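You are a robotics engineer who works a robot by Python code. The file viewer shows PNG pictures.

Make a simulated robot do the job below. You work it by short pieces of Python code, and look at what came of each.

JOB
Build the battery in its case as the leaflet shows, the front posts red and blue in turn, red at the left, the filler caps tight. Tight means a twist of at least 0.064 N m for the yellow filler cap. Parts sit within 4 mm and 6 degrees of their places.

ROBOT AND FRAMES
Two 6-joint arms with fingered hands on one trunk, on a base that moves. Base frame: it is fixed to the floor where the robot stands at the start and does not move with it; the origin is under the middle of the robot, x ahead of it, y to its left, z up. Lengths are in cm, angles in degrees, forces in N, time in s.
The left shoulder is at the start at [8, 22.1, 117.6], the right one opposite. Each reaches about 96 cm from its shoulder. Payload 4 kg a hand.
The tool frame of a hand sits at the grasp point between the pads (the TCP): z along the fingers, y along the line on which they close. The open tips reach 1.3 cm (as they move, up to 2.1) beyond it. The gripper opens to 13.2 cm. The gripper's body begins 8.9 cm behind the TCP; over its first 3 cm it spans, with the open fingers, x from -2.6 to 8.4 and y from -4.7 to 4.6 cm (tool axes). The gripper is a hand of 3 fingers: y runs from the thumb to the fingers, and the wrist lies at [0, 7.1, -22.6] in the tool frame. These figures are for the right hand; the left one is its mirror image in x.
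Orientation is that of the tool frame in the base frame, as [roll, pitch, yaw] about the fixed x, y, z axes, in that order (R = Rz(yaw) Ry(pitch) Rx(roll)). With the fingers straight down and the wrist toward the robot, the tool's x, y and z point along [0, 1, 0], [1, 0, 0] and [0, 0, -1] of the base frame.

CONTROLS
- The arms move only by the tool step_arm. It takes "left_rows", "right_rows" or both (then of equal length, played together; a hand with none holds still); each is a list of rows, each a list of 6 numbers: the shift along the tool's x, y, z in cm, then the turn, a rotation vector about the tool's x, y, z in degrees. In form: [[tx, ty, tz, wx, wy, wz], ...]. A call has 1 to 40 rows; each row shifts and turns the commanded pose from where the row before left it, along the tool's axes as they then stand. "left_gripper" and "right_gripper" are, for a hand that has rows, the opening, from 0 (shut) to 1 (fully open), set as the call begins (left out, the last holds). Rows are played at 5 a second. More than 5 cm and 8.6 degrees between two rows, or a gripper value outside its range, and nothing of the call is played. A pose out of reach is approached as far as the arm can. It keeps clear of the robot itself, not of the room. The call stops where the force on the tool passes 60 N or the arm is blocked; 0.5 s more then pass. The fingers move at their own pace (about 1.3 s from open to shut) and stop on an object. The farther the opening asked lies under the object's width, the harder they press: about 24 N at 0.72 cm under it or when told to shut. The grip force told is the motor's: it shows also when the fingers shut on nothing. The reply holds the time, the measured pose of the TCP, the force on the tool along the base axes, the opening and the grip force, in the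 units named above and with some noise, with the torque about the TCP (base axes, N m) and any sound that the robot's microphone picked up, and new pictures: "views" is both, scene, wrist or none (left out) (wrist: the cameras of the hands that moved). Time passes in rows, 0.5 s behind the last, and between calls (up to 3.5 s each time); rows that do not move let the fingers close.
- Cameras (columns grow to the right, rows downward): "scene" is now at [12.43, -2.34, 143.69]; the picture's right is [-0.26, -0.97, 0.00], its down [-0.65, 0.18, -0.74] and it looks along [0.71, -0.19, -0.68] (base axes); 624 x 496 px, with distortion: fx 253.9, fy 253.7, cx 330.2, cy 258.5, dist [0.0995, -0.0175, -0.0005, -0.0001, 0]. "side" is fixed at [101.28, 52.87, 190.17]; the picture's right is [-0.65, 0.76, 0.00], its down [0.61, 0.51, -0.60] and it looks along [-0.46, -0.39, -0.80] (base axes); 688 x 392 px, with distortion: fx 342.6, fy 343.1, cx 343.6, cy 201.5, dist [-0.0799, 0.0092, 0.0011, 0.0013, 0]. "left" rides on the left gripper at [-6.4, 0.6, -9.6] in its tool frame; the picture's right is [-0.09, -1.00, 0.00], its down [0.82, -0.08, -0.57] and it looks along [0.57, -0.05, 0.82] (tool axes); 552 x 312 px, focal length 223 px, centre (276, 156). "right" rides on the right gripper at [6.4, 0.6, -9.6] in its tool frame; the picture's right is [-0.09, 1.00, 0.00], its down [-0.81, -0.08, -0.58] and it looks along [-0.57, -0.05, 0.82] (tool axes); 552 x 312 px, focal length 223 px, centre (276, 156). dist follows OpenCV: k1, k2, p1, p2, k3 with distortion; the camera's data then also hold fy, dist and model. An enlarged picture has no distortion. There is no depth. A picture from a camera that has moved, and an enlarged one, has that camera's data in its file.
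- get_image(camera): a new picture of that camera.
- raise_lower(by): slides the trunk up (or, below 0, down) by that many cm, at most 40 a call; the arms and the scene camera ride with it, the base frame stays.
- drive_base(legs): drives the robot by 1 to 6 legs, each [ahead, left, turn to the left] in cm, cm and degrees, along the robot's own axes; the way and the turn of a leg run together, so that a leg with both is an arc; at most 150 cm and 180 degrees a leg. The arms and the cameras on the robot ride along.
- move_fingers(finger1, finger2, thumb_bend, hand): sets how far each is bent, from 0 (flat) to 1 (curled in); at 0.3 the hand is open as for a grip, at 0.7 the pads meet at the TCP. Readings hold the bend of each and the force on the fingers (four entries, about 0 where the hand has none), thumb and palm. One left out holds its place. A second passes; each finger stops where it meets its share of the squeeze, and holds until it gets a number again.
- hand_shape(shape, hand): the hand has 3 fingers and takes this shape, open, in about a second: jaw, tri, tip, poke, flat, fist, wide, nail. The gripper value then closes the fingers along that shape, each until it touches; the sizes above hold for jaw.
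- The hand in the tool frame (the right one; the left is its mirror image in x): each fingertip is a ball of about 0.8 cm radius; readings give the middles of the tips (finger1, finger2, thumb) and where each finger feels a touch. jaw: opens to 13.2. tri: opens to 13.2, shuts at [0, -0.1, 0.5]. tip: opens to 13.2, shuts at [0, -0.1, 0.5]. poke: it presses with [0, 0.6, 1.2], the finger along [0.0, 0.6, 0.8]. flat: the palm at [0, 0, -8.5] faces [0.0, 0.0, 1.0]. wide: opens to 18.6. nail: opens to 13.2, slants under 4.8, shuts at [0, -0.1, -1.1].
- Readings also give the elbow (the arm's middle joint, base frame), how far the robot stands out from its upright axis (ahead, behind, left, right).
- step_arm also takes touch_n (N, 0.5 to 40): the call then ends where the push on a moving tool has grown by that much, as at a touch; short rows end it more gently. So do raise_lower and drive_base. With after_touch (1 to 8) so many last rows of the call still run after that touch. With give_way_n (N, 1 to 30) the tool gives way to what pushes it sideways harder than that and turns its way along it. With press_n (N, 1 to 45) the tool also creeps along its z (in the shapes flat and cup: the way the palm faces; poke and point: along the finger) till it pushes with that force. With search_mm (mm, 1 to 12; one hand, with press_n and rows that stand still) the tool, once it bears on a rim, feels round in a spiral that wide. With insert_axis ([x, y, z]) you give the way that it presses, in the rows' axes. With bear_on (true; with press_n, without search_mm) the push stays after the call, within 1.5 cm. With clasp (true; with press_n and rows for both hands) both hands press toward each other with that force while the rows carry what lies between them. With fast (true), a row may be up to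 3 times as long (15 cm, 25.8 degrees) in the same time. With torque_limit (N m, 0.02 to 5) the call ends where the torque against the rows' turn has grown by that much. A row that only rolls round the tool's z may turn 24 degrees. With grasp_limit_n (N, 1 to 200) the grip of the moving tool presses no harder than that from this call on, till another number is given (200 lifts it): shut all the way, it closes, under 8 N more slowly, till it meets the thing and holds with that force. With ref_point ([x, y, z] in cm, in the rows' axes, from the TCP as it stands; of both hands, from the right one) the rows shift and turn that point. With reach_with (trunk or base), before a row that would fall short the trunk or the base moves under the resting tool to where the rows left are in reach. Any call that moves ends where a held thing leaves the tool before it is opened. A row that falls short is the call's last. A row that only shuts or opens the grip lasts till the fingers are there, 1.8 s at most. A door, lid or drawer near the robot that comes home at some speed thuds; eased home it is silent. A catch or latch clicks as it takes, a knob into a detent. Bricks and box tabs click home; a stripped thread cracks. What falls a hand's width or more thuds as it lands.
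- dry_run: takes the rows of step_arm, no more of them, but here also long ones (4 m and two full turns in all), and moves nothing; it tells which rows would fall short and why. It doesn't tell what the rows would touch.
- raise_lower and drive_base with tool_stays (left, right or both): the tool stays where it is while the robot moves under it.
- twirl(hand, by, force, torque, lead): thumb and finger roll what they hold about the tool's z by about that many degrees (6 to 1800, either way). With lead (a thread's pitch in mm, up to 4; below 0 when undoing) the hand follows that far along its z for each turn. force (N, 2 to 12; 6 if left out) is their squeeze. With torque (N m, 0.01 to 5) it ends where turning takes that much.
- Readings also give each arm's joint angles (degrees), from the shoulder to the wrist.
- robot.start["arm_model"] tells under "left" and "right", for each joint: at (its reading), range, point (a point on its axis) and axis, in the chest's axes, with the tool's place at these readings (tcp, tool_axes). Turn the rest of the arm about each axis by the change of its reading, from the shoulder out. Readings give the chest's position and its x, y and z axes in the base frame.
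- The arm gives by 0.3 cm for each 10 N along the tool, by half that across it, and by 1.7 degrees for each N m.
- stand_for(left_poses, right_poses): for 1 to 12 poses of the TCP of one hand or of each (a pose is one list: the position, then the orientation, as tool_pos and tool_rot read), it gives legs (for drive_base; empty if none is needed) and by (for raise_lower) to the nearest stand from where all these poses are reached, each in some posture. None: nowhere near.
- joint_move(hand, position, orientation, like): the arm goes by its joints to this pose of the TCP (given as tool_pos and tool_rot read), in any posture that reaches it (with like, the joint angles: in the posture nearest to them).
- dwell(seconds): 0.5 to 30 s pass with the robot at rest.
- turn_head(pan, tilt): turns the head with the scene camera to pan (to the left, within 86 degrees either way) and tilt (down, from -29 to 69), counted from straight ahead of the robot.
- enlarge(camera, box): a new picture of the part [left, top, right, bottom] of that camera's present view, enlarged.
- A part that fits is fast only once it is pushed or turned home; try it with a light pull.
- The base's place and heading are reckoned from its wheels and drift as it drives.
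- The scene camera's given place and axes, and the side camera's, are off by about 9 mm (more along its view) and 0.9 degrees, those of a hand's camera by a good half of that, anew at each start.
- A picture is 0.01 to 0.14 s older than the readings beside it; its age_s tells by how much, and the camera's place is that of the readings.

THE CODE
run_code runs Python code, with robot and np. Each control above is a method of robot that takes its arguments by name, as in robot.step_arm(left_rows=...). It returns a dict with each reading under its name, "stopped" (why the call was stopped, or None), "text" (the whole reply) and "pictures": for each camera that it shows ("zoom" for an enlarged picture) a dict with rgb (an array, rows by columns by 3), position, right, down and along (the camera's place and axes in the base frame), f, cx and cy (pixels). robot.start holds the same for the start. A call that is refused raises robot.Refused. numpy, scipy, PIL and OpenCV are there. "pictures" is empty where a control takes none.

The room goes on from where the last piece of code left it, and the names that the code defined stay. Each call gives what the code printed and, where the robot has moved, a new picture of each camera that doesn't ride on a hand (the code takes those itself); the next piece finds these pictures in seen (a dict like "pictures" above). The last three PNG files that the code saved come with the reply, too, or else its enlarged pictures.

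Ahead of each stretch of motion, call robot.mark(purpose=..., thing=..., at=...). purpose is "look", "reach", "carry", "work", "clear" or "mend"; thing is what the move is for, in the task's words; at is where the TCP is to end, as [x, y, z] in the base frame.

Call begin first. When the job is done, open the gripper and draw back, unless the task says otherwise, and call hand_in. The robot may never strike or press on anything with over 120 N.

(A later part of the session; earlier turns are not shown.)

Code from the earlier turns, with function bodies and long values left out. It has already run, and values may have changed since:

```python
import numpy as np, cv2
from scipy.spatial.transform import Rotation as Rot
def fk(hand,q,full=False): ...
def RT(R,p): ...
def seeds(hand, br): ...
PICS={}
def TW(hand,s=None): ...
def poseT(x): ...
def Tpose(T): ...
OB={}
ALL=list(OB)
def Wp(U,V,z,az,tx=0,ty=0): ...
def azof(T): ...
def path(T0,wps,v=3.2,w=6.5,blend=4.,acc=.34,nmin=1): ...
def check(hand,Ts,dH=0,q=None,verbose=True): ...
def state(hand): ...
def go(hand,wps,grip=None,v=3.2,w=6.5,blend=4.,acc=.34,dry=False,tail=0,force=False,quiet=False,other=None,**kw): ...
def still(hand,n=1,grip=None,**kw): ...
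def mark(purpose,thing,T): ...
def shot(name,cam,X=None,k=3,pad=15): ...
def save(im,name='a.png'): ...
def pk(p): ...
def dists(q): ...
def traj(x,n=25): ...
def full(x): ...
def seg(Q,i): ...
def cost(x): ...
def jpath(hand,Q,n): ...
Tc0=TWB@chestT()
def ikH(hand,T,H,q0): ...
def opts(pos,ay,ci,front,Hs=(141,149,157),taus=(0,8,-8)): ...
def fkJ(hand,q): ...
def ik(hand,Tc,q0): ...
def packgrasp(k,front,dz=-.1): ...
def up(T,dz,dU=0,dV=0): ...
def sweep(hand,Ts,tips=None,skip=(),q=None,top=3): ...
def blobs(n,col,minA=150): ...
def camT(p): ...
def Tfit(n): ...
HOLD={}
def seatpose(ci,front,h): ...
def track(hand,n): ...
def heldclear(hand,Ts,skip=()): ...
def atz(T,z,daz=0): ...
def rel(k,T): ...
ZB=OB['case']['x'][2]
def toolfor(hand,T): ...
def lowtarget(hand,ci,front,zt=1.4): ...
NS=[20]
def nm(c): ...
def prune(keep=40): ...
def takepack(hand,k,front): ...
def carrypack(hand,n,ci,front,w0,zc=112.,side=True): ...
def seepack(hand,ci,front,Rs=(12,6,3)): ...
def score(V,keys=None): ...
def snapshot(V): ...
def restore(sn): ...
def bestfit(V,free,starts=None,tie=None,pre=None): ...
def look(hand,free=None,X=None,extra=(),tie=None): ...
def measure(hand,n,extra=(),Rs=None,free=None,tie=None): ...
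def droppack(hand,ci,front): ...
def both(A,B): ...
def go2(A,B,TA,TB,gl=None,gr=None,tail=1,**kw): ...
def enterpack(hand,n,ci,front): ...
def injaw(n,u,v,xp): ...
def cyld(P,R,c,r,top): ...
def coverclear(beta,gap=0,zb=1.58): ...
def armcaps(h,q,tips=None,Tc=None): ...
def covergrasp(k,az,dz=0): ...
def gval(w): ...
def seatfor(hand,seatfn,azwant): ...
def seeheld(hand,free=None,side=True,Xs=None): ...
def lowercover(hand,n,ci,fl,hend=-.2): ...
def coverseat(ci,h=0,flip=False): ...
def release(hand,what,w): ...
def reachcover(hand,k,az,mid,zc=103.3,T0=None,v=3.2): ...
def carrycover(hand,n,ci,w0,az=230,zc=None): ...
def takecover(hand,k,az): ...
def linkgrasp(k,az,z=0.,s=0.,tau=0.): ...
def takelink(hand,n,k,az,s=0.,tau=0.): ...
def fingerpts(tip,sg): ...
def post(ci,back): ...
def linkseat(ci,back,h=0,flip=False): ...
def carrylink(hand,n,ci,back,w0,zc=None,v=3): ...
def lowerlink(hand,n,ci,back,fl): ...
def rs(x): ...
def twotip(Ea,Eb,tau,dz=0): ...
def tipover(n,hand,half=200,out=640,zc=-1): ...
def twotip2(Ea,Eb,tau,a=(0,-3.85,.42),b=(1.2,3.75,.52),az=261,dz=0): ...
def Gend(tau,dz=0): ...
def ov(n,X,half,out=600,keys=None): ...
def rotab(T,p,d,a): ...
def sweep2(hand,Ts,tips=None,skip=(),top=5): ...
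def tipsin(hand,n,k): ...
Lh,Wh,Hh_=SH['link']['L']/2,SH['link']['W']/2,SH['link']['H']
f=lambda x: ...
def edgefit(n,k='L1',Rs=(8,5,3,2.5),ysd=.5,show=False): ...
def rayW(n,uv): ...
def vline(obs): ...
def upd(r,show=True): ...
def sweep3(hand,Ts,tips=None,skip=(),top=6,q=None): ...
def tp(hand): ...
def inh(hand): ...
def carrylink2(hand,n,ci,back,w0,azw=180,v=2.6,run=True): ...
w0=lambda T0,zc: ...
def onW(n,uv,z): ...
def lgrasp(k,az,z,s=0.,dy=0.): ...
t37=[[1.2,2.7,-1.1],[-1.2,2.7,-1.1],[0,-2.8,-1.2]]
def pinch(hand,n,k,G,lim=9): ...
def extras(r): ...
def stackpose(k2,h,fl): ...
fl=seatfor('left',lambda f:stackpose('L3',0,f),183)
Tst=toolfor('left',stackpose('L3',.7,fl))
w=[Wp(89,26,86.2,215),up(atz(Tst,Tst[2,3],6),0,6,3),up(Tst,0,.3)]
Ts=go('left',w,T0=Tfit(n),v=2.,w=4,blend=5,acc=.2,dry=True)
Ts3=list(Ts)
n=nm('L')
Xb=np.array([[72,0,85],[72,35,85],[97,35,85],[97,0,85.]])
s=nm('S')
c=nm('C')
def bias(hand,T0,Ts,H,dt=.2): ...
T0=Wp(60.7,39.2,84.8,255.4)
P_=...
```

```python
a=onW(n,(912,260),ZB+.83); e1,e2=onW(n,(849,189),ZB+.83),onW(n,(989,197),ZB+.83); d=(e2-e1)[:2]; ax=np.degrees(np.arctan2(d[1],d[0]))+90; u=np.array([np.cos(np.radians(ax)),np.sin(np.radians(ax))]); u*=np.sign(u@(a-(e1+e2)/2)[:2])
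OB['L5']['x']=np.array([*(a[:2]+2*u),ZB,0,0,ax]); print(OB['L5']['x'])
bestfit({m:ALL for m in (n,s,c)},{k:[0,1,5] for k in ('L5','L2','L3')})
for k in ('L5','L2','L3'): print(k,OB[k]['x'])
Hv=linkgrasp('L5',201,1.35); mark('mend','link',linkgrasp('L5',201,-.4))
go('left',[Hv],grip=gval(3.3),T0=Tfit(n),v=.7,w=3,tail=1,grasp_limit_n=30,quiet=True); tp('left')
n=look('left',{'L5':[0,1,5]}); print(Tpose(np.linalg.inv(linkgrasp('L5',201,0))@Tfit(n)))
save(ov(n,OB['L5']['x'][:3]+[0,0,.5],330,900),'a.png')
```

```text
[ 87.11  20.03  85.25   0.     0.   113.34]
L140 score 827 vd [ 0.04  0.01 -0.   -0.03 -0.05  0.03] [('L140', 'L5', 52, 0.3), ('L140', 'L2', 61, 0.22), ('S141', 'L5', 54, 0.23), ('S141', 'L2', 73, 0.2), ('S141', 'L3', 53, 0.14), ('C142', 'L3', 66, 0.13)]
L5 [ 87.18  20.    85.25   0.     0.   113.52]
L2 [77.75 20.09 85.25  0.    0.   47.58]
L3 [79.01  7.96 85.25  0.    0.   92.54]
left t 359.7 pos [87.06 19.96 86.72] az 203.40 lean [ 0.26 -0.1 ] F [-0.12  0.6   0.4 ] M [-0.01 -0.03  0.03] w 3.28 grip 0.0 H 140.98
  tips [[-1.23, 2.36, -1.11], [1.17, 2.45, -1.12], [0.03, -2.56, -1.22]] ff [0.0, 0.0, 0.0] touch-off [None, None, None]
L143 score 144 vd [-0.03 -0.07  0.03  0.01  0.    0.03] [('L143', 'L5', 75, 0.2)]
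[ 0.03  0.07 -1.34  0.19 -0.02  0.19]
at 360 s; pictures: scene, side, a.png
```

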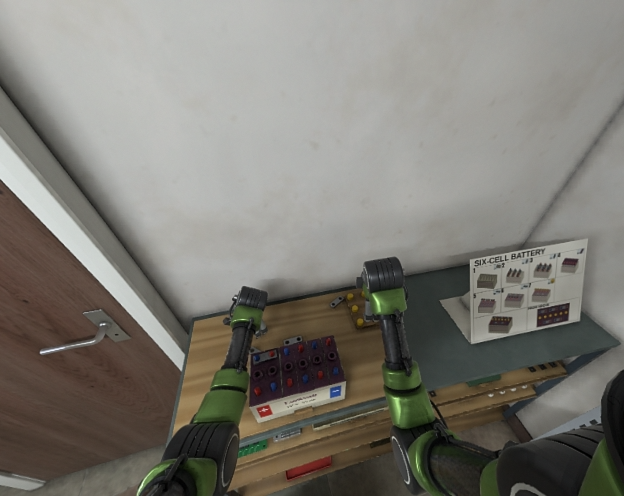

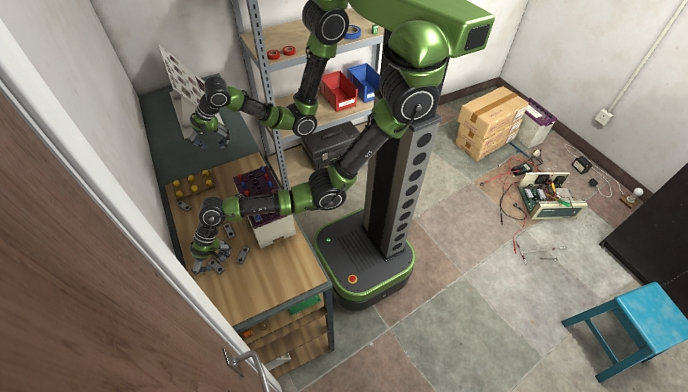

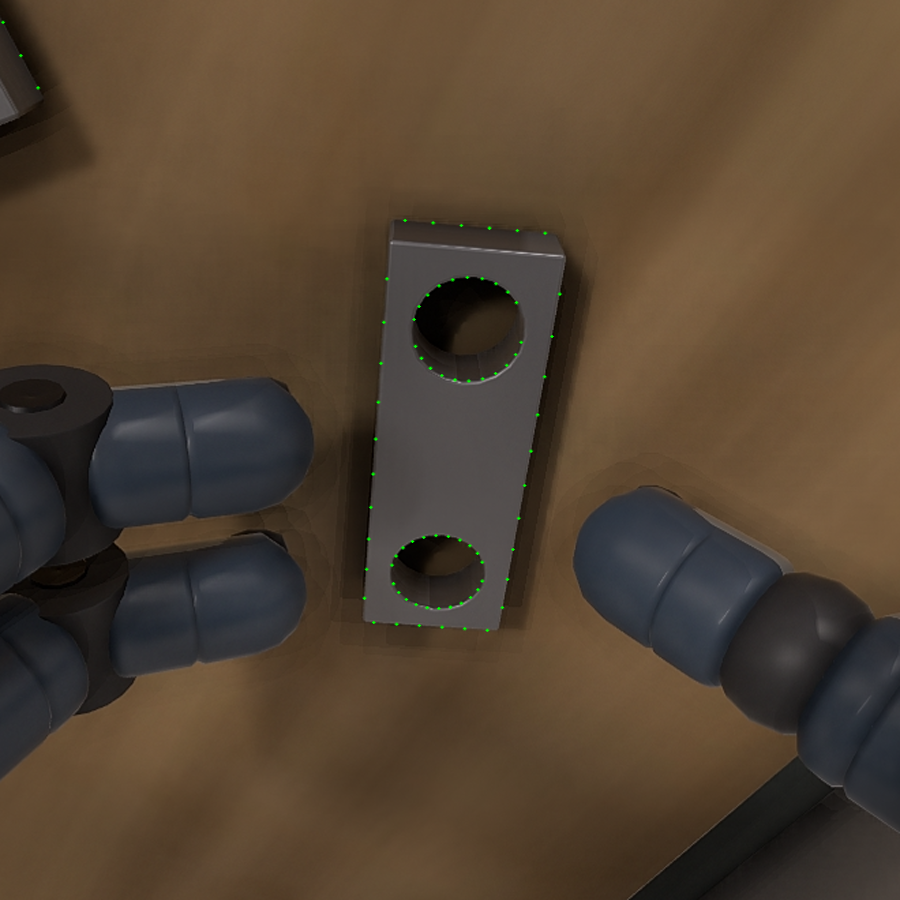

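```python
def tiltx(T,a): return T@RT(np.eye(3),[0,0,-1.1])@RT(Rot.from_euler('x',a,degrees=True).as_matrix(),[0,0,0])@RT(np.eye(3),[0,0,1.1])
n=pinch('left',n,'L5',tiltx(linkgrasp('L5',201,-.8),3),lim=4.5)
fl=seatfor('left',lambda f:stackpose('L3',0,f),183); Tst=toolfor('left',stackpose('L3',.55,fl)); T0=Tfit(n)
w=[up(T0,1.1),up(atz(Tst,Tst[2,3],7),0,3.6,3.6),up(Tst,0,.15)]
Ts=go('left',w,T0=T0,v=.6,w=2,blend=[.8,3],acc=.34,dry=True); heldclear('left',Ts); sweep3('left',Ts[4:],skip=('L5',),top=10); print(len(Ts))
```

```text
STOPPED: stopped in row 7 (left hand): the force on the tool changed by as much as was asked; the commanded pose now lies on the row's line, as far along as the tool got
left t 361.9 pos [87.22 19.99 84.92] az 203.71 lean [2.64 0.94] F [ 0.54 -0.01  1.1 ] M [-0.02  0.    0.  ] w 3.32 grip 0.0 H 140.97
  tips [[-1.23, 2.36, -1.11], [1.22, 2.38, -1.13], [0.03, -2.56, -1.22]] ff [0.7, 0.2, 0.0] touch-off [[-0.1, -0.24, 0.83], None, None]
left t 363.9 pos [87.28 19.98 84.89] az 203.71 lean [2.64 0.94] F [-2.24 -0.86  2.3 ] M [-0.04  0.05 -0.03] w 1.89 grip 4.8 H 141.06
  tips [[-1.18, 1.83, -1.09], [1.16, 1.74, -1.09], [0.0, -1.76, -1.2]] ff [3.3, 3.2, 3.9] touch-off [[0.01, -0.4, 0.33], [0.03, -0.43, 0.28], [0.01, 0.58, 0.16]]
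L144 score 123 vd [ 0.12  0.08 -0.   -0.03  0.02 -0.03] [('L144', 'L5', 67, 0.22)]
in hand [  -0.09    0.1    -0.52 -177.44    0.34 -179.75] [0.49 0.51 0.77]
  check left n 28 err 0.00@26 margin 26.0 elbow z 107 step 1 end [ -28.   19.   79.  -22.  -62. -146.]
  held [(0.5, 'L3', 22), (3.5, 'L2', 6), (6.8, 'case', 27), (7.4, 'P1', 27)]
  clear [(0.2, 'f0', 'L3', 16), (0.2, 'f1', 'L3', 16), (0.7, 'f2', 'L3', 23), (0.8, 'f0', 'table', 0), (0.8, 'f1', 'table', 0), (0.8, 'm1', 'L3', 10), (0.9, 'g0', 'case', 23), (0.9, 'm0', 'L3', 15), (1.0, 'm0', 'case', 23), (1.1, 'f2', 'table', 0)]
28
at 364 s; pictures: scene, side, 2204_zoom.png, 2205_zoom.png, 2206_zoom.png
```

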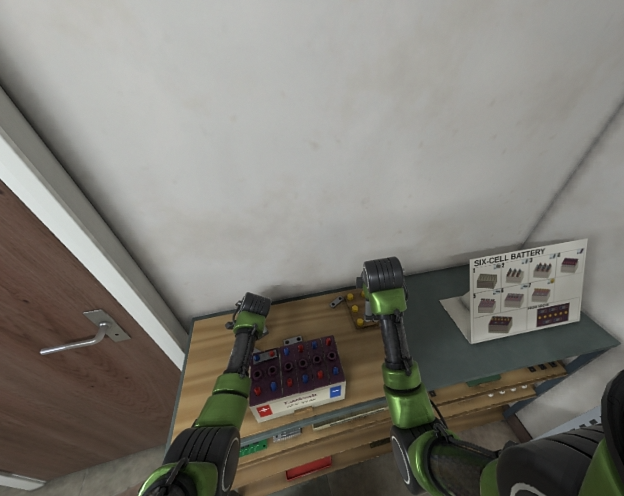

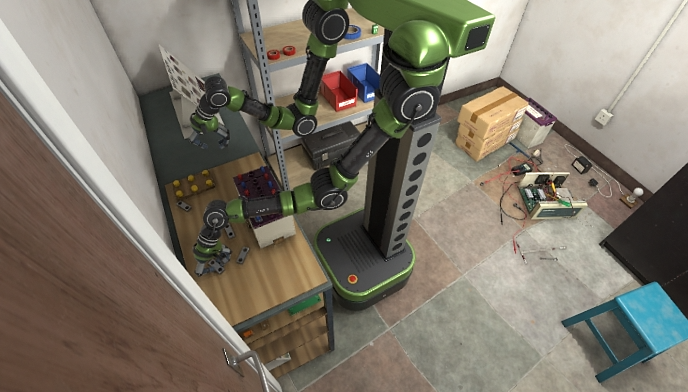

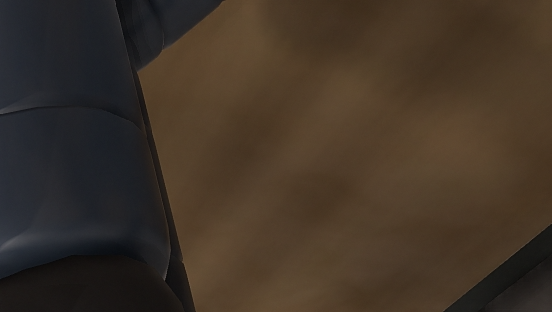

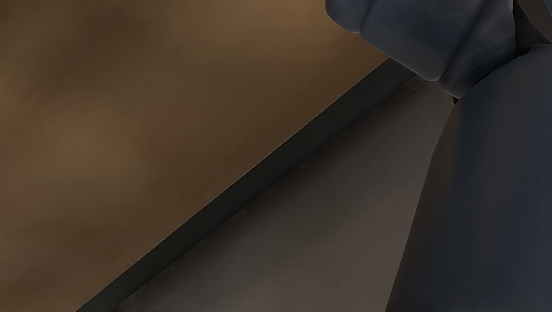

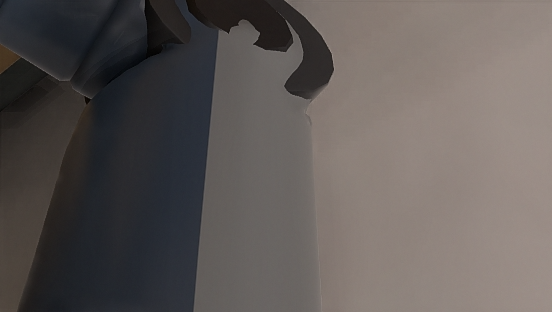

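```python
mark('carry','link',Tst)
go('left',w,T0=T0,v=.6,w=2,blend=[.8,3],acc=.34,quiet=True,tail=1); tp('left'); n=inh('left')
bestfit({n:ALL},{'L5':[0,1,2,3,4,5],'L3':[0,1,5]}); HOLD['left']=('L5',np.linalg.inv(Tfit(n))@poseT(OB['L5']['x'])); print(OB['L3']['x'],rel('L5',stackpose('L3',0,fl)))
save(ov(n,OB['L5']['x'][:3]+[0,0,.5],330,900),'a.png')
```

```text
left t 370.5 pos [79.43  7.86 86.17] az 183.02 lean [ 2.32 -0.38] F [-0.12 -0.8  -0.9 ] M [-0.01  0.03 -0.04] w 1.85 grip 4.9 H 141.06
  tips [[-1.13, 1.68, -1.05], [1.18, 1.73, -1.16], [0.0, -1.76, -1.2]] ff [1.8, 1.9, 3.3] touch-off [[-0.08, -0.56, 0.08], [0.05, -0.69, 0.22], [0.02, 0.67, 0.1]]
in hand [  -0.09    0.1    -0.46 -176.21    0.25 -179.84] t 370.5 tip heights [0.48 0.6  0.86]
L145 score 126 vd [-0.05 -0.04  0.04  0.06 -0.06  0.02] [('L145', 'L5', 65, 0.18), ('L145', 'L3', 8, 0.03)]
[78.99  7.95 85.25  0.    0.   92.4 ] [-0.03 -0.24  0.41  1.49  0.06  0.37]
at 371 s; pictures: scene, side, a.png
```

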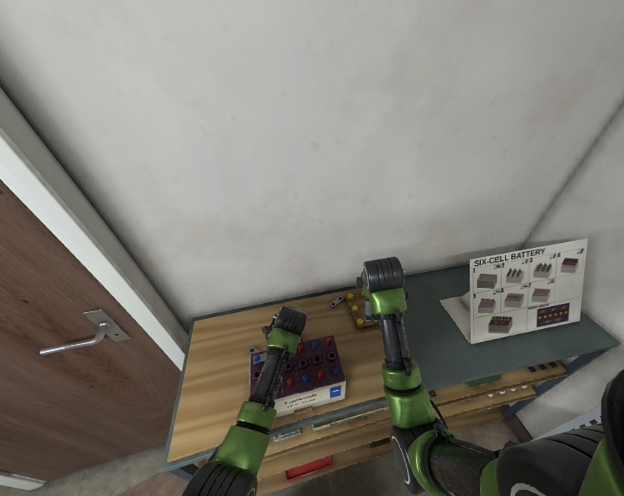

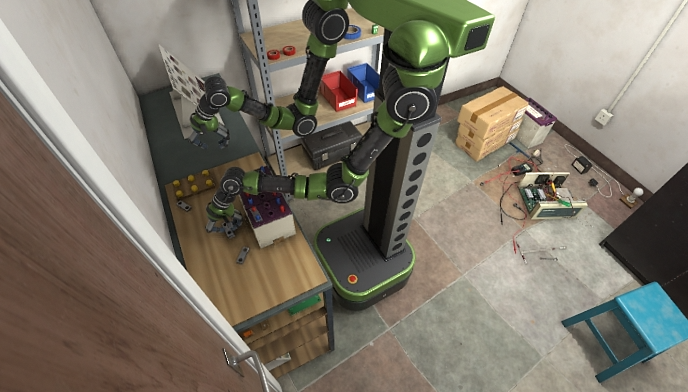

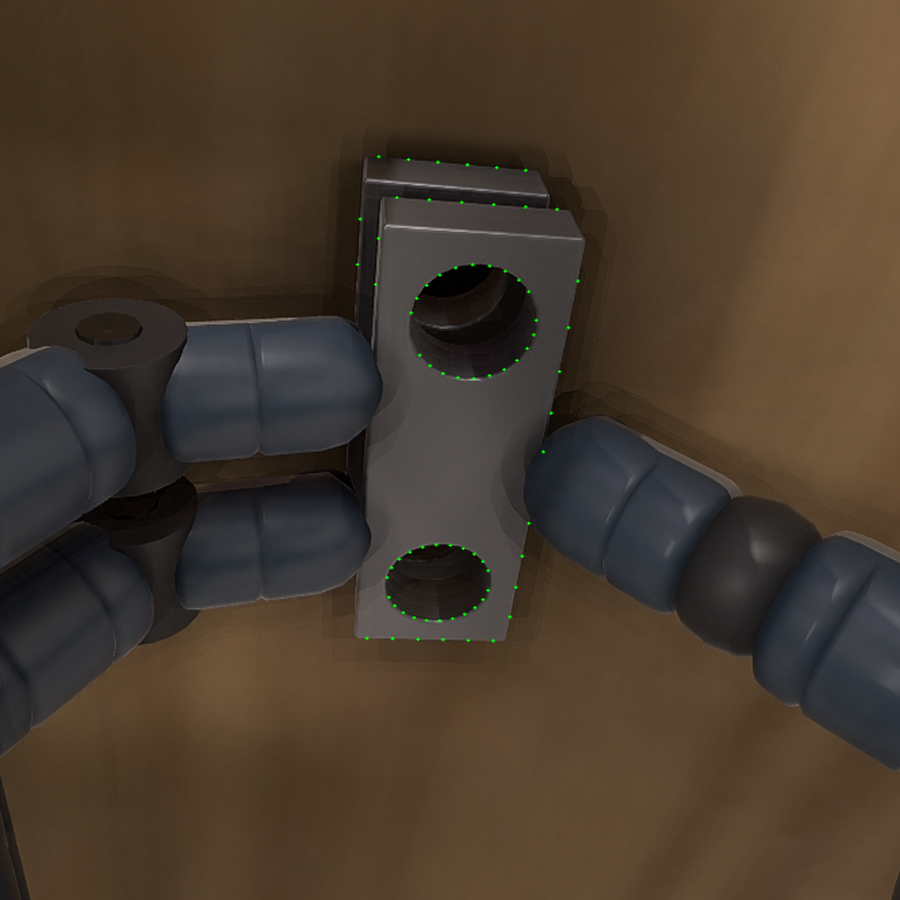

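```python
def reseat(hand,n,k2,fl,ztip=.15,lim=8,off=.04):
    k=HOLD[hand][0]; T0=Tfit(n); S0=stackpose(k2,0,fl); Tq=toolfor(hand,S0); az=azof(Tq)
    Gy=np.array([np.cos(np.radians(az)),np.sin(np.radians(az))]); mid=(Tq@[0,0,-1.1,1])[:3]; mid[:2]+=off*Gy
    def at(z): return Wp(mid[0],mid[1],z,az,-1)@RT(np.eye(3),[0,0,1.1])
    zt=(T0@[0,0,-1.1,1])[2]; gap=rel(k,S0)[2]
    mark('work','link',at(S0[2,3]+ztip))
    go(hand,[at(zt-gap+.1),at(S0[2,3]+ztip-.12)],T0=T0,v=.35,w=1.5,blend=.1,touch_n=22,quiet=True); tp(hand)
    still(hand,2,grasp_limit_n=lim); tp(hand)
    n=nm(hand[0].upper()); shot(n,hand); OB[k]['x']=Tpose(S0); bestfit({n:ALL},{k:[0,1,3,4,5],k2:[0,1,5]})
    HOLD[hand]=(k,np.linalg.inv(Tfit(n))@poseT(OB[k]['x'])); print('in hand',Tpose(HOLD[hand][1]),tipsin(hand,n,k)[:,2],OB[k2]['x']); return n
n=reseat('left',n,'L3',fl)
save(ov(n,OB['L5']['x'][:3]+[0,0,.5],330,900),'a.png')
```

```text
left t 372.1 pos [78.95  7.89 85.42] az 182.50 lean [-0.81  0.16] F [-2.33 -0.9   5.6 ] M [-0.02 -0.03 -0.03] w 1.96 grip 5.2 H 141.04
  tips [[-1.2, 1.73, -1.29], [1.17, 1.67, -1.17], [0.0, -1.76, -1.2]] ff [3.0, 3.1, 4.7] touch-off [[0.08, -0.63, 0.12], [-0.02, -0.58, -0.05], [-0.03, 0.68, -0.02]]
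left t 372.6 pos [79.02  8.   85.3 ] az 182.50 lean [-0.81  0.16] F [-1.03  0.46  5.8 ] M [-0.01 -0.   -0.02] w 1.96 grip 7.9 H 141.03
  tips [[-1.2, 1.73, -1.29], [1.17, 1.67, -1.17], [0.0, -1.76, -1.2]] ff [4.1, 4.1, 6.8] touch-off [[0.07, -0.62, 0.11], [0.0, -0.61, -0.02], [-0.03, 0.64, 0.05]]
L146 score 78 vd [-0.05  0.06 -0.03 -0.1  -0.    0.01] [('L146', 'L5', 72, 0.24), ('L146', 'L3', 6, 0.07)]
in hand [  -0.04    0.02   -0.86  178.84   -0.29 -179.62] [0.47 0.33 0.3 ] [78.99  7.96 85.25  0.    0.   92.53]
at 373 s; pictures: scene, side, a.png
```

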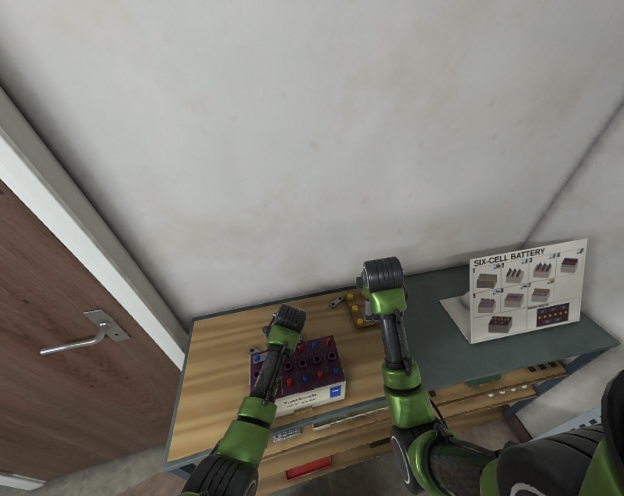

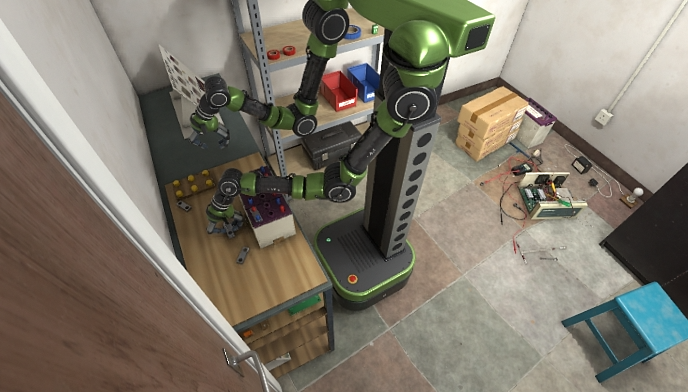

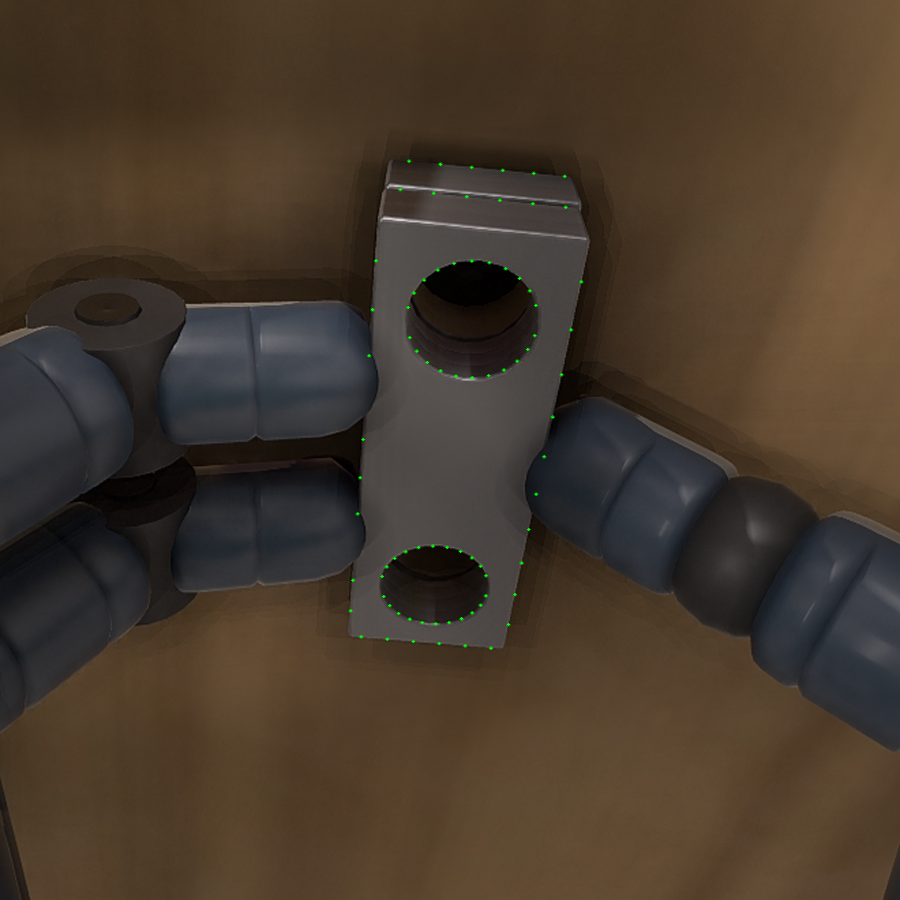

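```python
r=upd(robot.step_arm(left_rows=[[0,0,.25,0,0,0],[0,0,.25,0,0,0]],touch_n=15)); state('left'); tp('left')
mark('carry','link',[68.5,7.9,98])
go('left',[up(TW('left'),1.8,.3)],v=.7,quiet=True); tp('left'); n=inh('left')
bestfit({n:ALL},{'L5':[0,1,2,3,4,5],'L3':[0,1,5]}); HOLD['left']=('L5',np.linalg.inv(Tfit(n))@poseT(OB['L5']['x'])); print(OB['L3']['x'])
save(ov(n,OB['L5']['x'][:3]+[0,0,.5],330,900),'a.png')
w0=lambda T0,zc:[up(atz(T0,zc-.3),0,.3)]
carrylink2('left',n,3,True,w0,v=1.4,run=False)
```

```text
left t 373.5 pos [78.96  7.92 84.83] az 182.50 lean [-0.81  0.16] F [-0.93 -0.36  8.5 ] M [-0.01  0.05  0.02] w 1.96 grip 8.2 H 141.03
  tips [[-1.2, 1.73, -1.29], [1.17, 1.67, -1.17], [-0.07, -1.74, -1.26]] ff [4.1, 4.1, 7.5] touch-off [[0.03, -0.65, 0.14], [0.04, -0.65, -0.08], [0.1, 0.62, -0.06]]
left t 374.9 pos [79.29  7.96 86.19] az 182.50 lean [-0.91  0.26] F [-0.45  0.04 -1.4 ] M [-0.02  0.02  0.01] w 1.84 grip 7.6 H 141.19
  tips [[-1.22, 1.66, -1.16], [1.17, 1.67, -1.17], [0.03, -1.84, -1.25]] ff [2.8, 2.9, 5.6] touch-off [[-0.03, -0.56, 0.03], [0.02, -0.49, -0.04], [-0.03, 0.75, 0.01]]
in hand [  -0.05    0.03   -1.19  179.7    -0.26 -179.91] t 374.9 tip heights [-0.01 -0.01  0.05]
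L147 score 117 vd [ 0.05 -0.03 -0.04  0.03  0.06 -0.08] [('L147', 'L5', 76, 0.22), ('L147', 'L3', 10, 0.1)]
[79.03  8.   85.25  0.    0.   91.86]
  check left n 22 err 0.00@21 margin 16.1 elbow z 105 step 3 end [ -34.   13.  113.  -19.  -91. -155.]
  held [(0.7, 'P3', 21), (0.8, 'P5', 21), (1.4, 'L3', 0), (2.4, 'P1', 21)]
  clear [(0.4, 'f0', 'P3', 19), (0.4, 'f1', 'P5', 19), (1.1, 'f2', 'P5', 19), (1.2, 'f2', 'P3', 19), (1.3, 'g0', 'case', 0), (1.3, 'm0', 'case', 0), (1.4, 'f0', 'C3', 19)]
  arms (np.float64(11.0), 'wrist', 'wrist', 15)
at 375 s; pictures: scene, side, a.png
```

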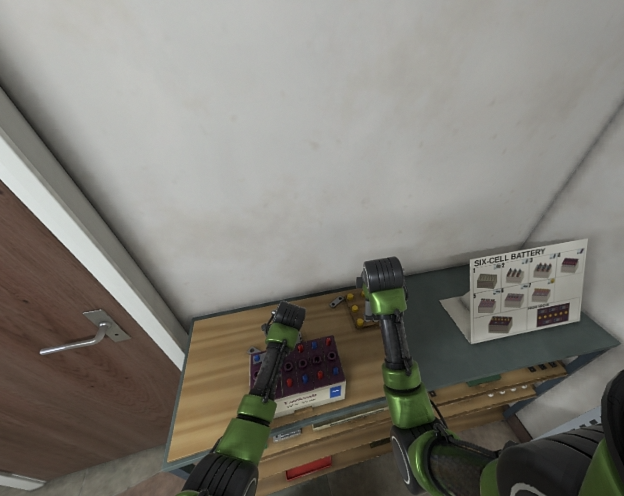

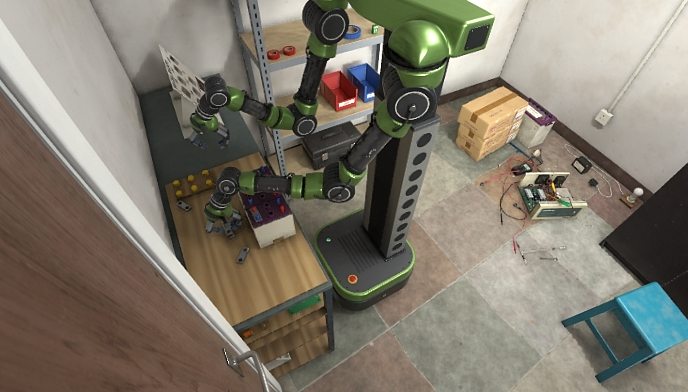

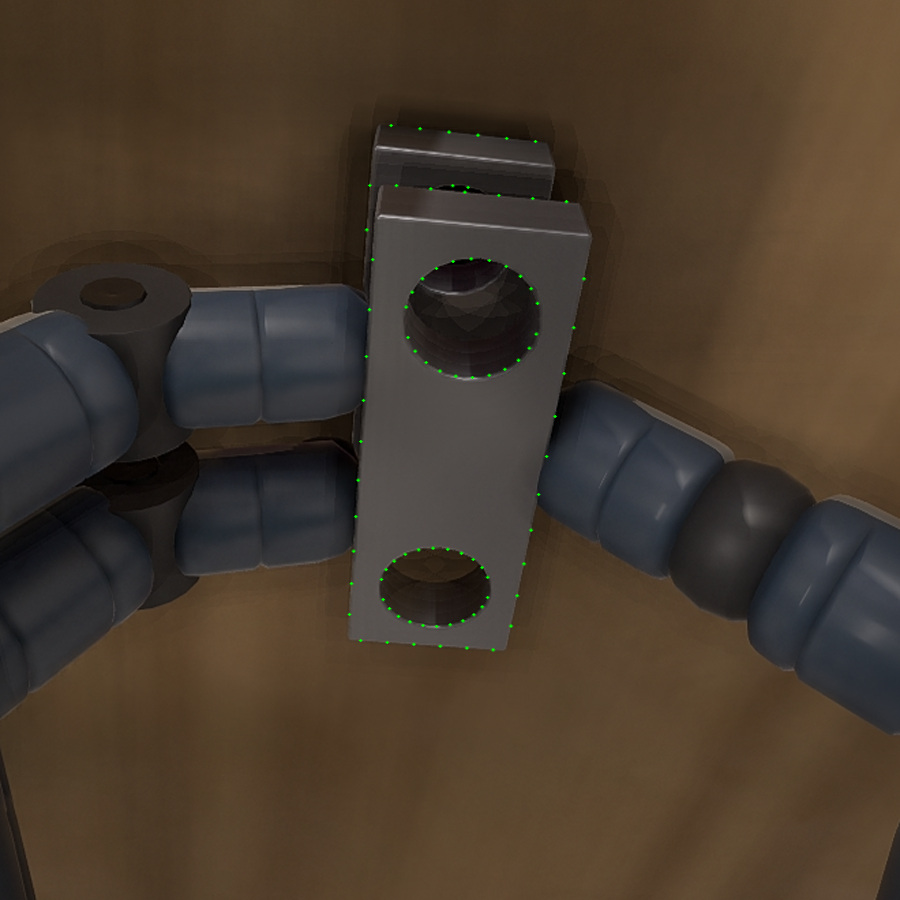

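```python
n,fl=carrylink2('left',n,3,True,w0,v=1.5)
s='S%d'%NS[0]; X=linkseat(3,True,2.5,fl)[:3,3]
save(np.hstack([ov(n,X,330,900),ov(s,X,120,900)]),'a.png')
```

```text
check left n 21 err 0.00@20 margin 16.1 elbow z 105 step 3 end [ -34.   13.  113.  -19.  -91. -155.]
  held [(0.7, 'P3', 20), (0.8, 'P5', 20), (1.4, 'L3', 0), (2.4, 'P1', 20)]
  clear [(0.4, 'f0', 'P3', 18), (0.4, 'f1', 'P5', 18), (1.1, 'f2', 'P5', 18), (1.2, 'f2', 'P3', 18), (1.3, 'g0', 'case', 0), (1.3, 'm0', 'case', 0), (1.4, 'f0', 'C3', 18)]
  arms (np.float64(11.0), 'wrist', 'wrist', 14)
left t 379.6 pos [68.59  7.92 99.99] az 178.60 lean [-0.3   0.21] F [ 0.01 -0.32 -1.7 ] M [0. 0. 0.] w 1.84 grip 8.2 H 141.19
  tips [[-1.22, 1.66, -1.16], [1.17, 1.67, -1.17], [0.03, -1.84, -1.25]] ff [2.8, 3.0, 5.8] touch-off [[0.03, -0.57, -0.07], [0.08, -0.57, -0.09], [-0.02, 0.81, -0.04]]
L148 score 1064 vd [ 0.04 -0.07 -0.02  0.   -0.07 -0.03] [('L148', 'L5', 75, 0.22), ('S149', 'L5', 28, 0.11)]
slip [ 0.   -0.   -0.   -0.1  -0.08  0.03]
to seat [ 0.04 -0.01  2.92 -0.05  0.13  0.07] [-0.01 -0.01  0.05]
at 380 s; pictures: scene, side, a.png
```

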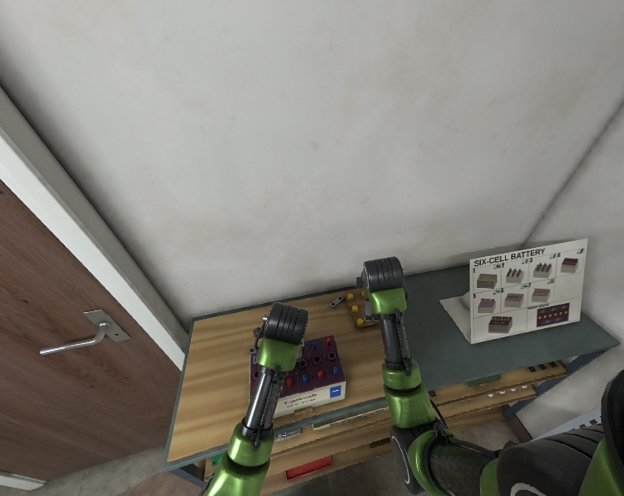

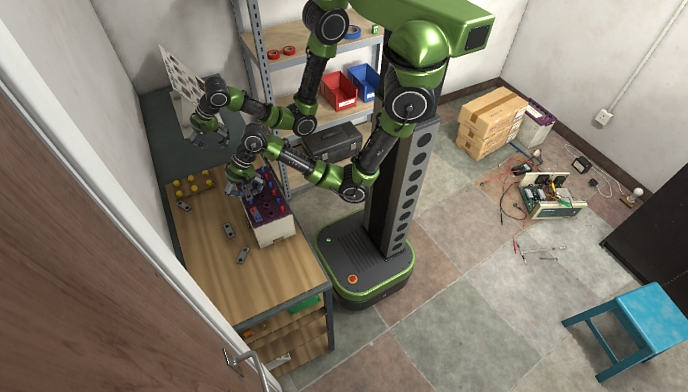

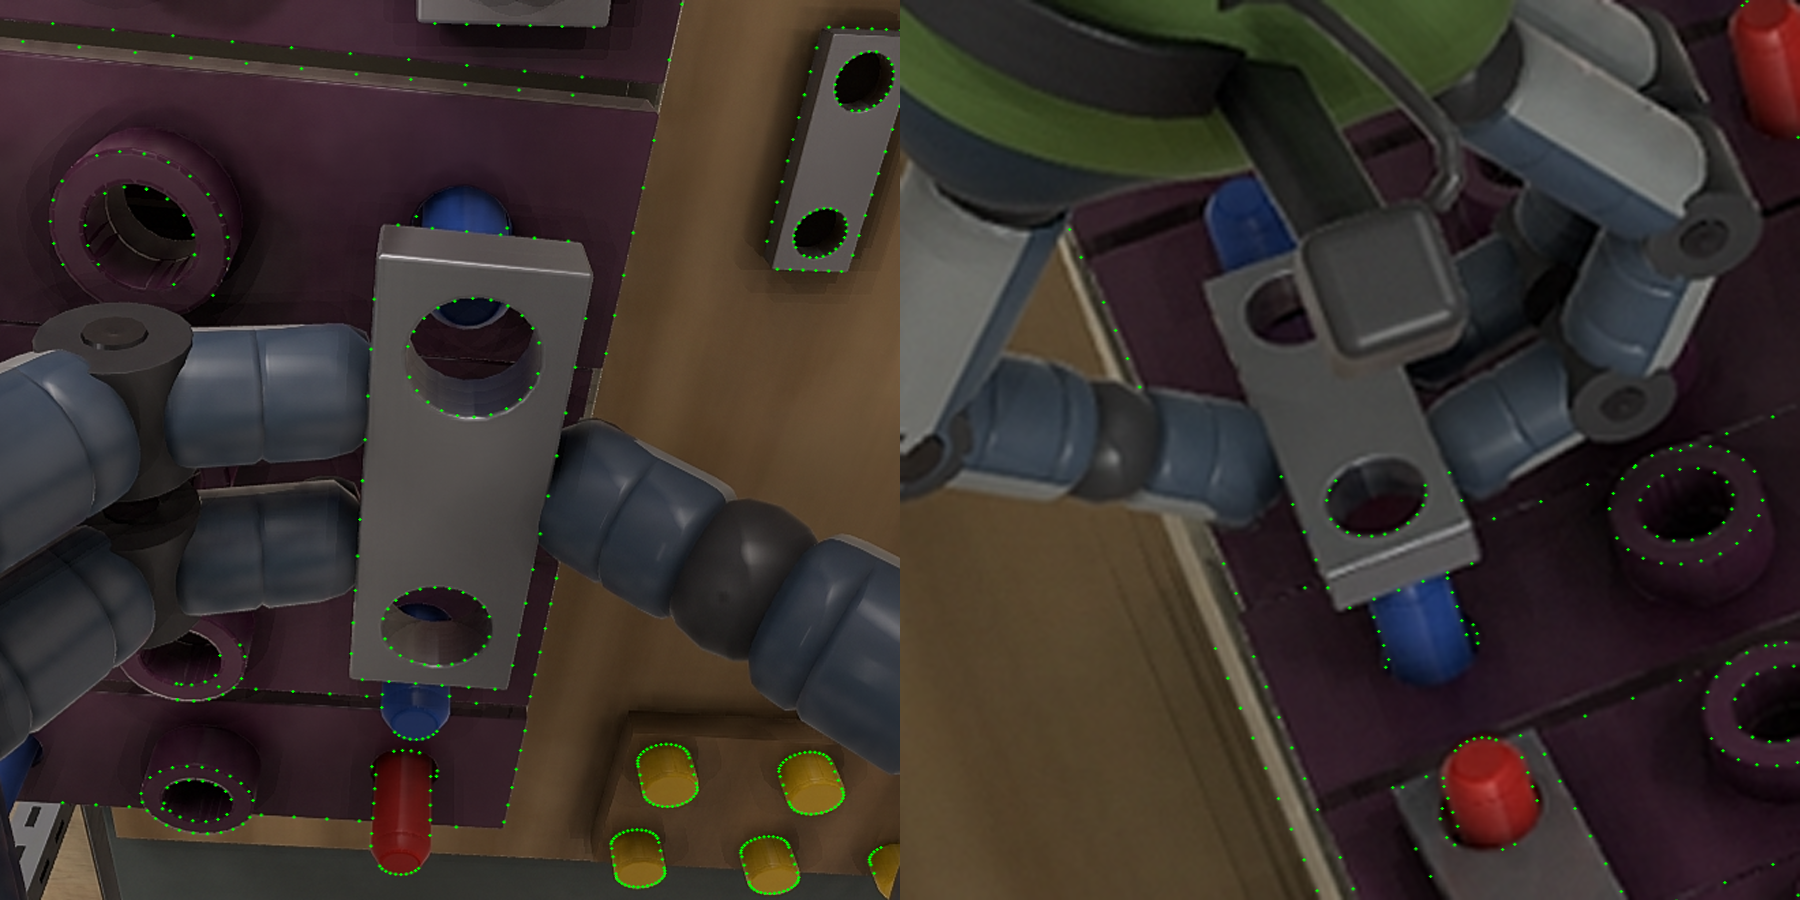

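```python
n=lowerlink('left',n,3,True,fl); tp('left')
s='S%d'%NS[0]; X=linkseat(3,True,1.5,fl)[:3,3]
save(np.hstack([ov(n,X,330,900),ov(s,X,120,900)]),'a.png')
```

```text
STOPPED: stopped in row 8 (left hand): the force on the tool changed by as much as was asked; the commanded pose now lies on the row's line, as far along as the tool got
left t 381.7 pos [68.61  7.95 98.14] az 178.70 lean [-0.5   0.21] F [ 0.78 -1.2   1.  ] M [0.04 0.04 0.04] w 1.89 grip 8.0 H 141.17
L150 score 983 vd [ 0.08 -0.12 -0.05 -0.13 -0.07 -0.02] [('L150', 'L5', 48, 0.19), ('S151', 'L5', 19, 0.08)]
slip [-0.01  0.02  0.02 -1.48  0.42  0.24]
to seat [ 0.03 -0.02  1.13 -1.33  0.49  0.34] [3.9, 3.6, 0.0, 0.1, 6.3, 0.1] [[-1.17, 1.68, -1.1], [1.16, 1.24, -1.19], [0.02, -1.13, -1.28]]
  tips [[-1.19, 1.7, -1.22], [1.17, 1.67, -1.17], [-0.01, -1.7, -1.31]] ff [3.9, 3.6, 6.3] touch-off [[0.02, -0.02, 0.12], [-0.01, -0.43, -0.02], [0.03, 0.57, 0.03]]
at 382 s; pictures: scene, side, a.png
```

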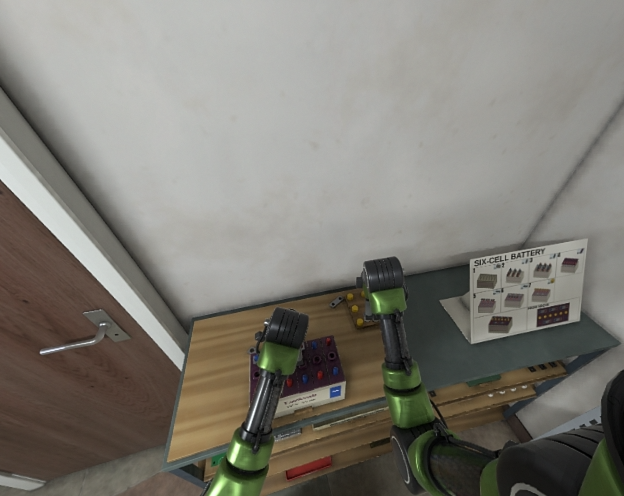

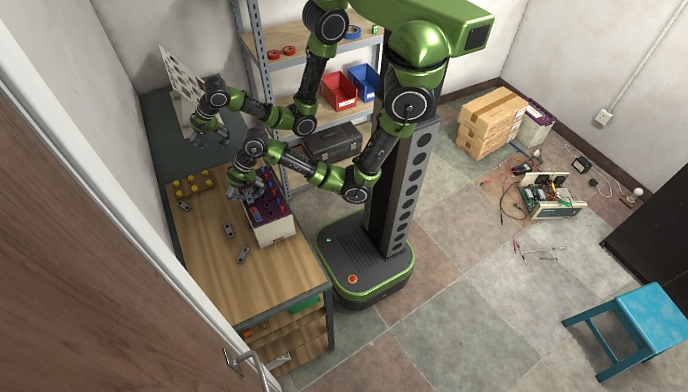

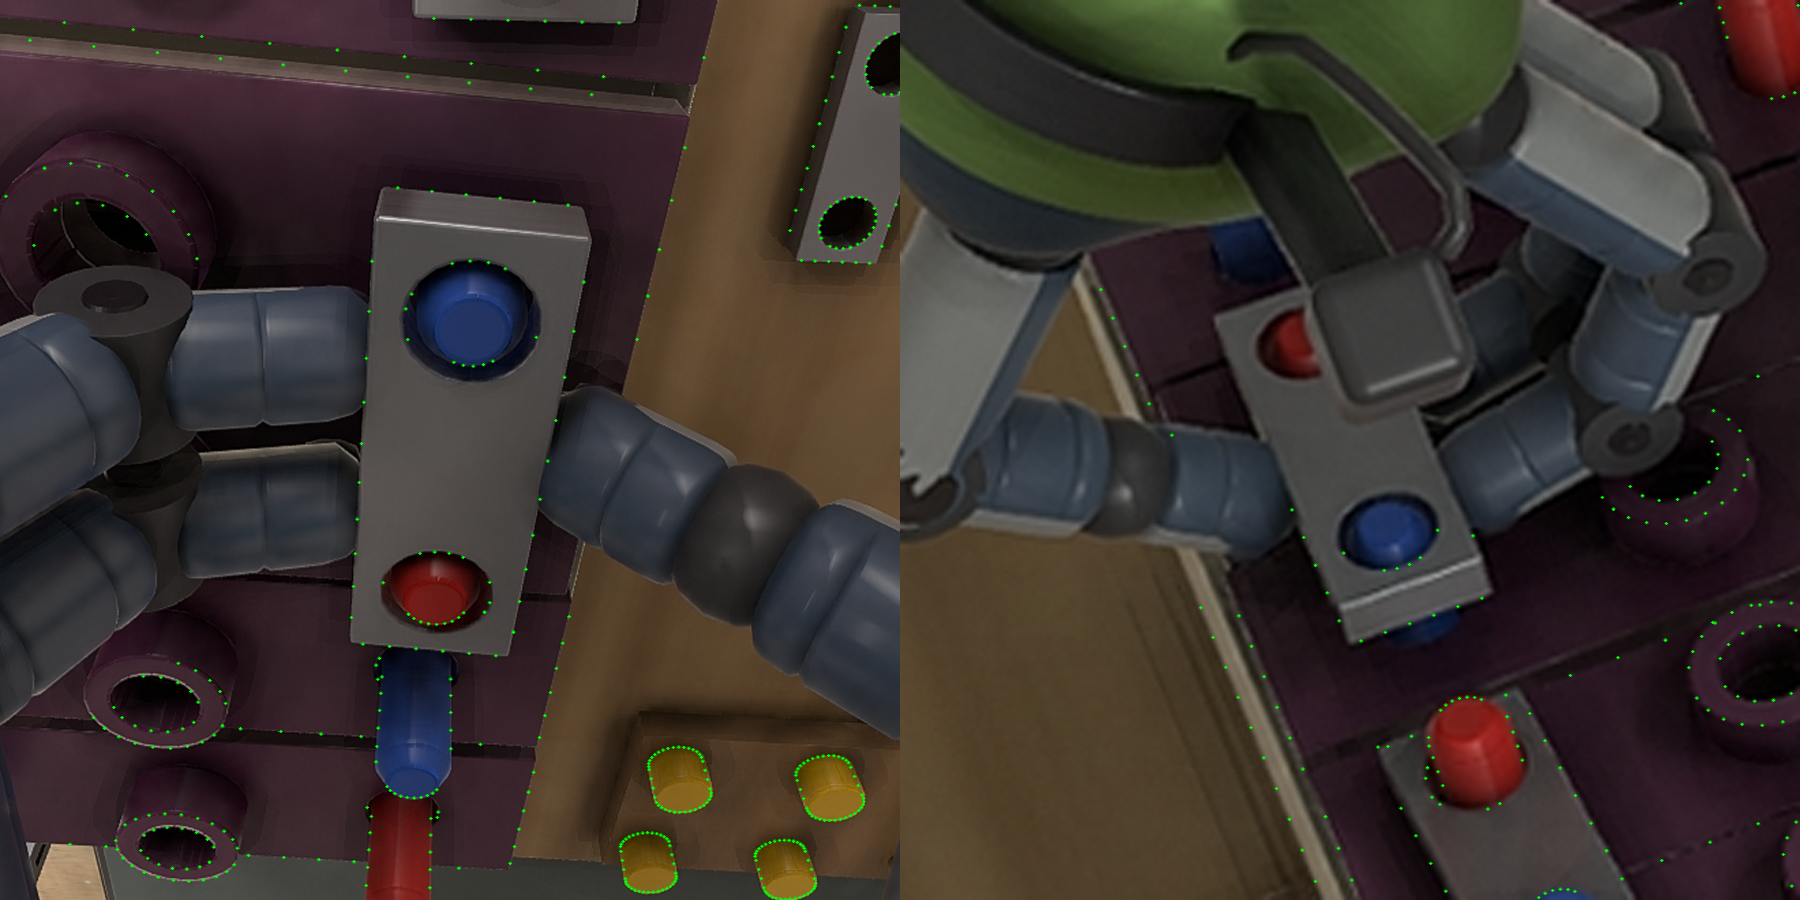

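```python
release('left','link',3.2); OB['L5']['x']=Tpose(linkseat(3,True,0,fl))
n=look('left',{'L5':[0,1,2,3,4,5]}); print('to seat',rel('L5',linkseat(3,True,0,fl)))
save(ov(n,X,330,900),'a.png')
TL0,TR0=TW('left'),TW('right'); Hv=up(lgrasp('L2',152,3.2,-.3),0,.4,.2)
A=path(TL0,[up(TL0,4.5),Wp(62,47,106,205)],v=3.2,w=6,blend=3)
B=[TR0]*4+path(TR0,[up(atz(Hv,102),0,1.2,.6),Hv],v=3.,w=6,blend=5)
print(len(A),len(B)); check('left',A); check('right',B); both(A,B); sweep3('left',A[1:]); sweep3('right',B,t37,skip=('L2',),top=8)
```

```text
left t 383.3 pos [68.63  7.81 98.42] az 178.70 lean [-0.4   0.11] F [3.27 1.25 4.1 ] M [-0.01  0.19  0.02] w 3.36 grip 0.0 H 141.19
L152 score 485 vd [ 0.15 -0.   -0.04 -0.09 -0.07 -0.01] [('L152', 'L5', 39, 0.22)]
to seat [ 0.01  0.    0.08 -0.31 -0.06  0.12]
16 23
  check left n 16 err 3.88@15 margin 0.0 elbow z 104 step 5 end [  20.    5.  135.   -4. -100. -172.]
  check right n 23 err 0.00@0 margin 2.2 elbow z 105 step 6 end [ -39.   34.   60.  -37.  -79. -110.]
  arms (np.float64(11.4), 'wrist', 'fore', 0)
  clear [(2.1, 'f0', 'P3', 0), (2.1, 'f1', 'P5', 0), (2.6, 'f2', 'P3', 0), (2.7, 'f0', 'C3', 0), (2.7, 'f1', 'C6', 0), (2.7, 'f2', 'P5', 0)]
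  clear [(1.3, 'g0', 'case', 22), (1.3, 'm0', 'case', 22), (1.7, 'cam', 'C2', 22), (1.8, 'cam', 'case', 22), (1.9, 'cam', 'C1', 22), (2.0, 'g0', 'C1', 20), (2.1, 'f0', 'case', 22), (2.1, 'm0', 'C1', 20)]
at 383 s; pictures: scene, side, a.png
```

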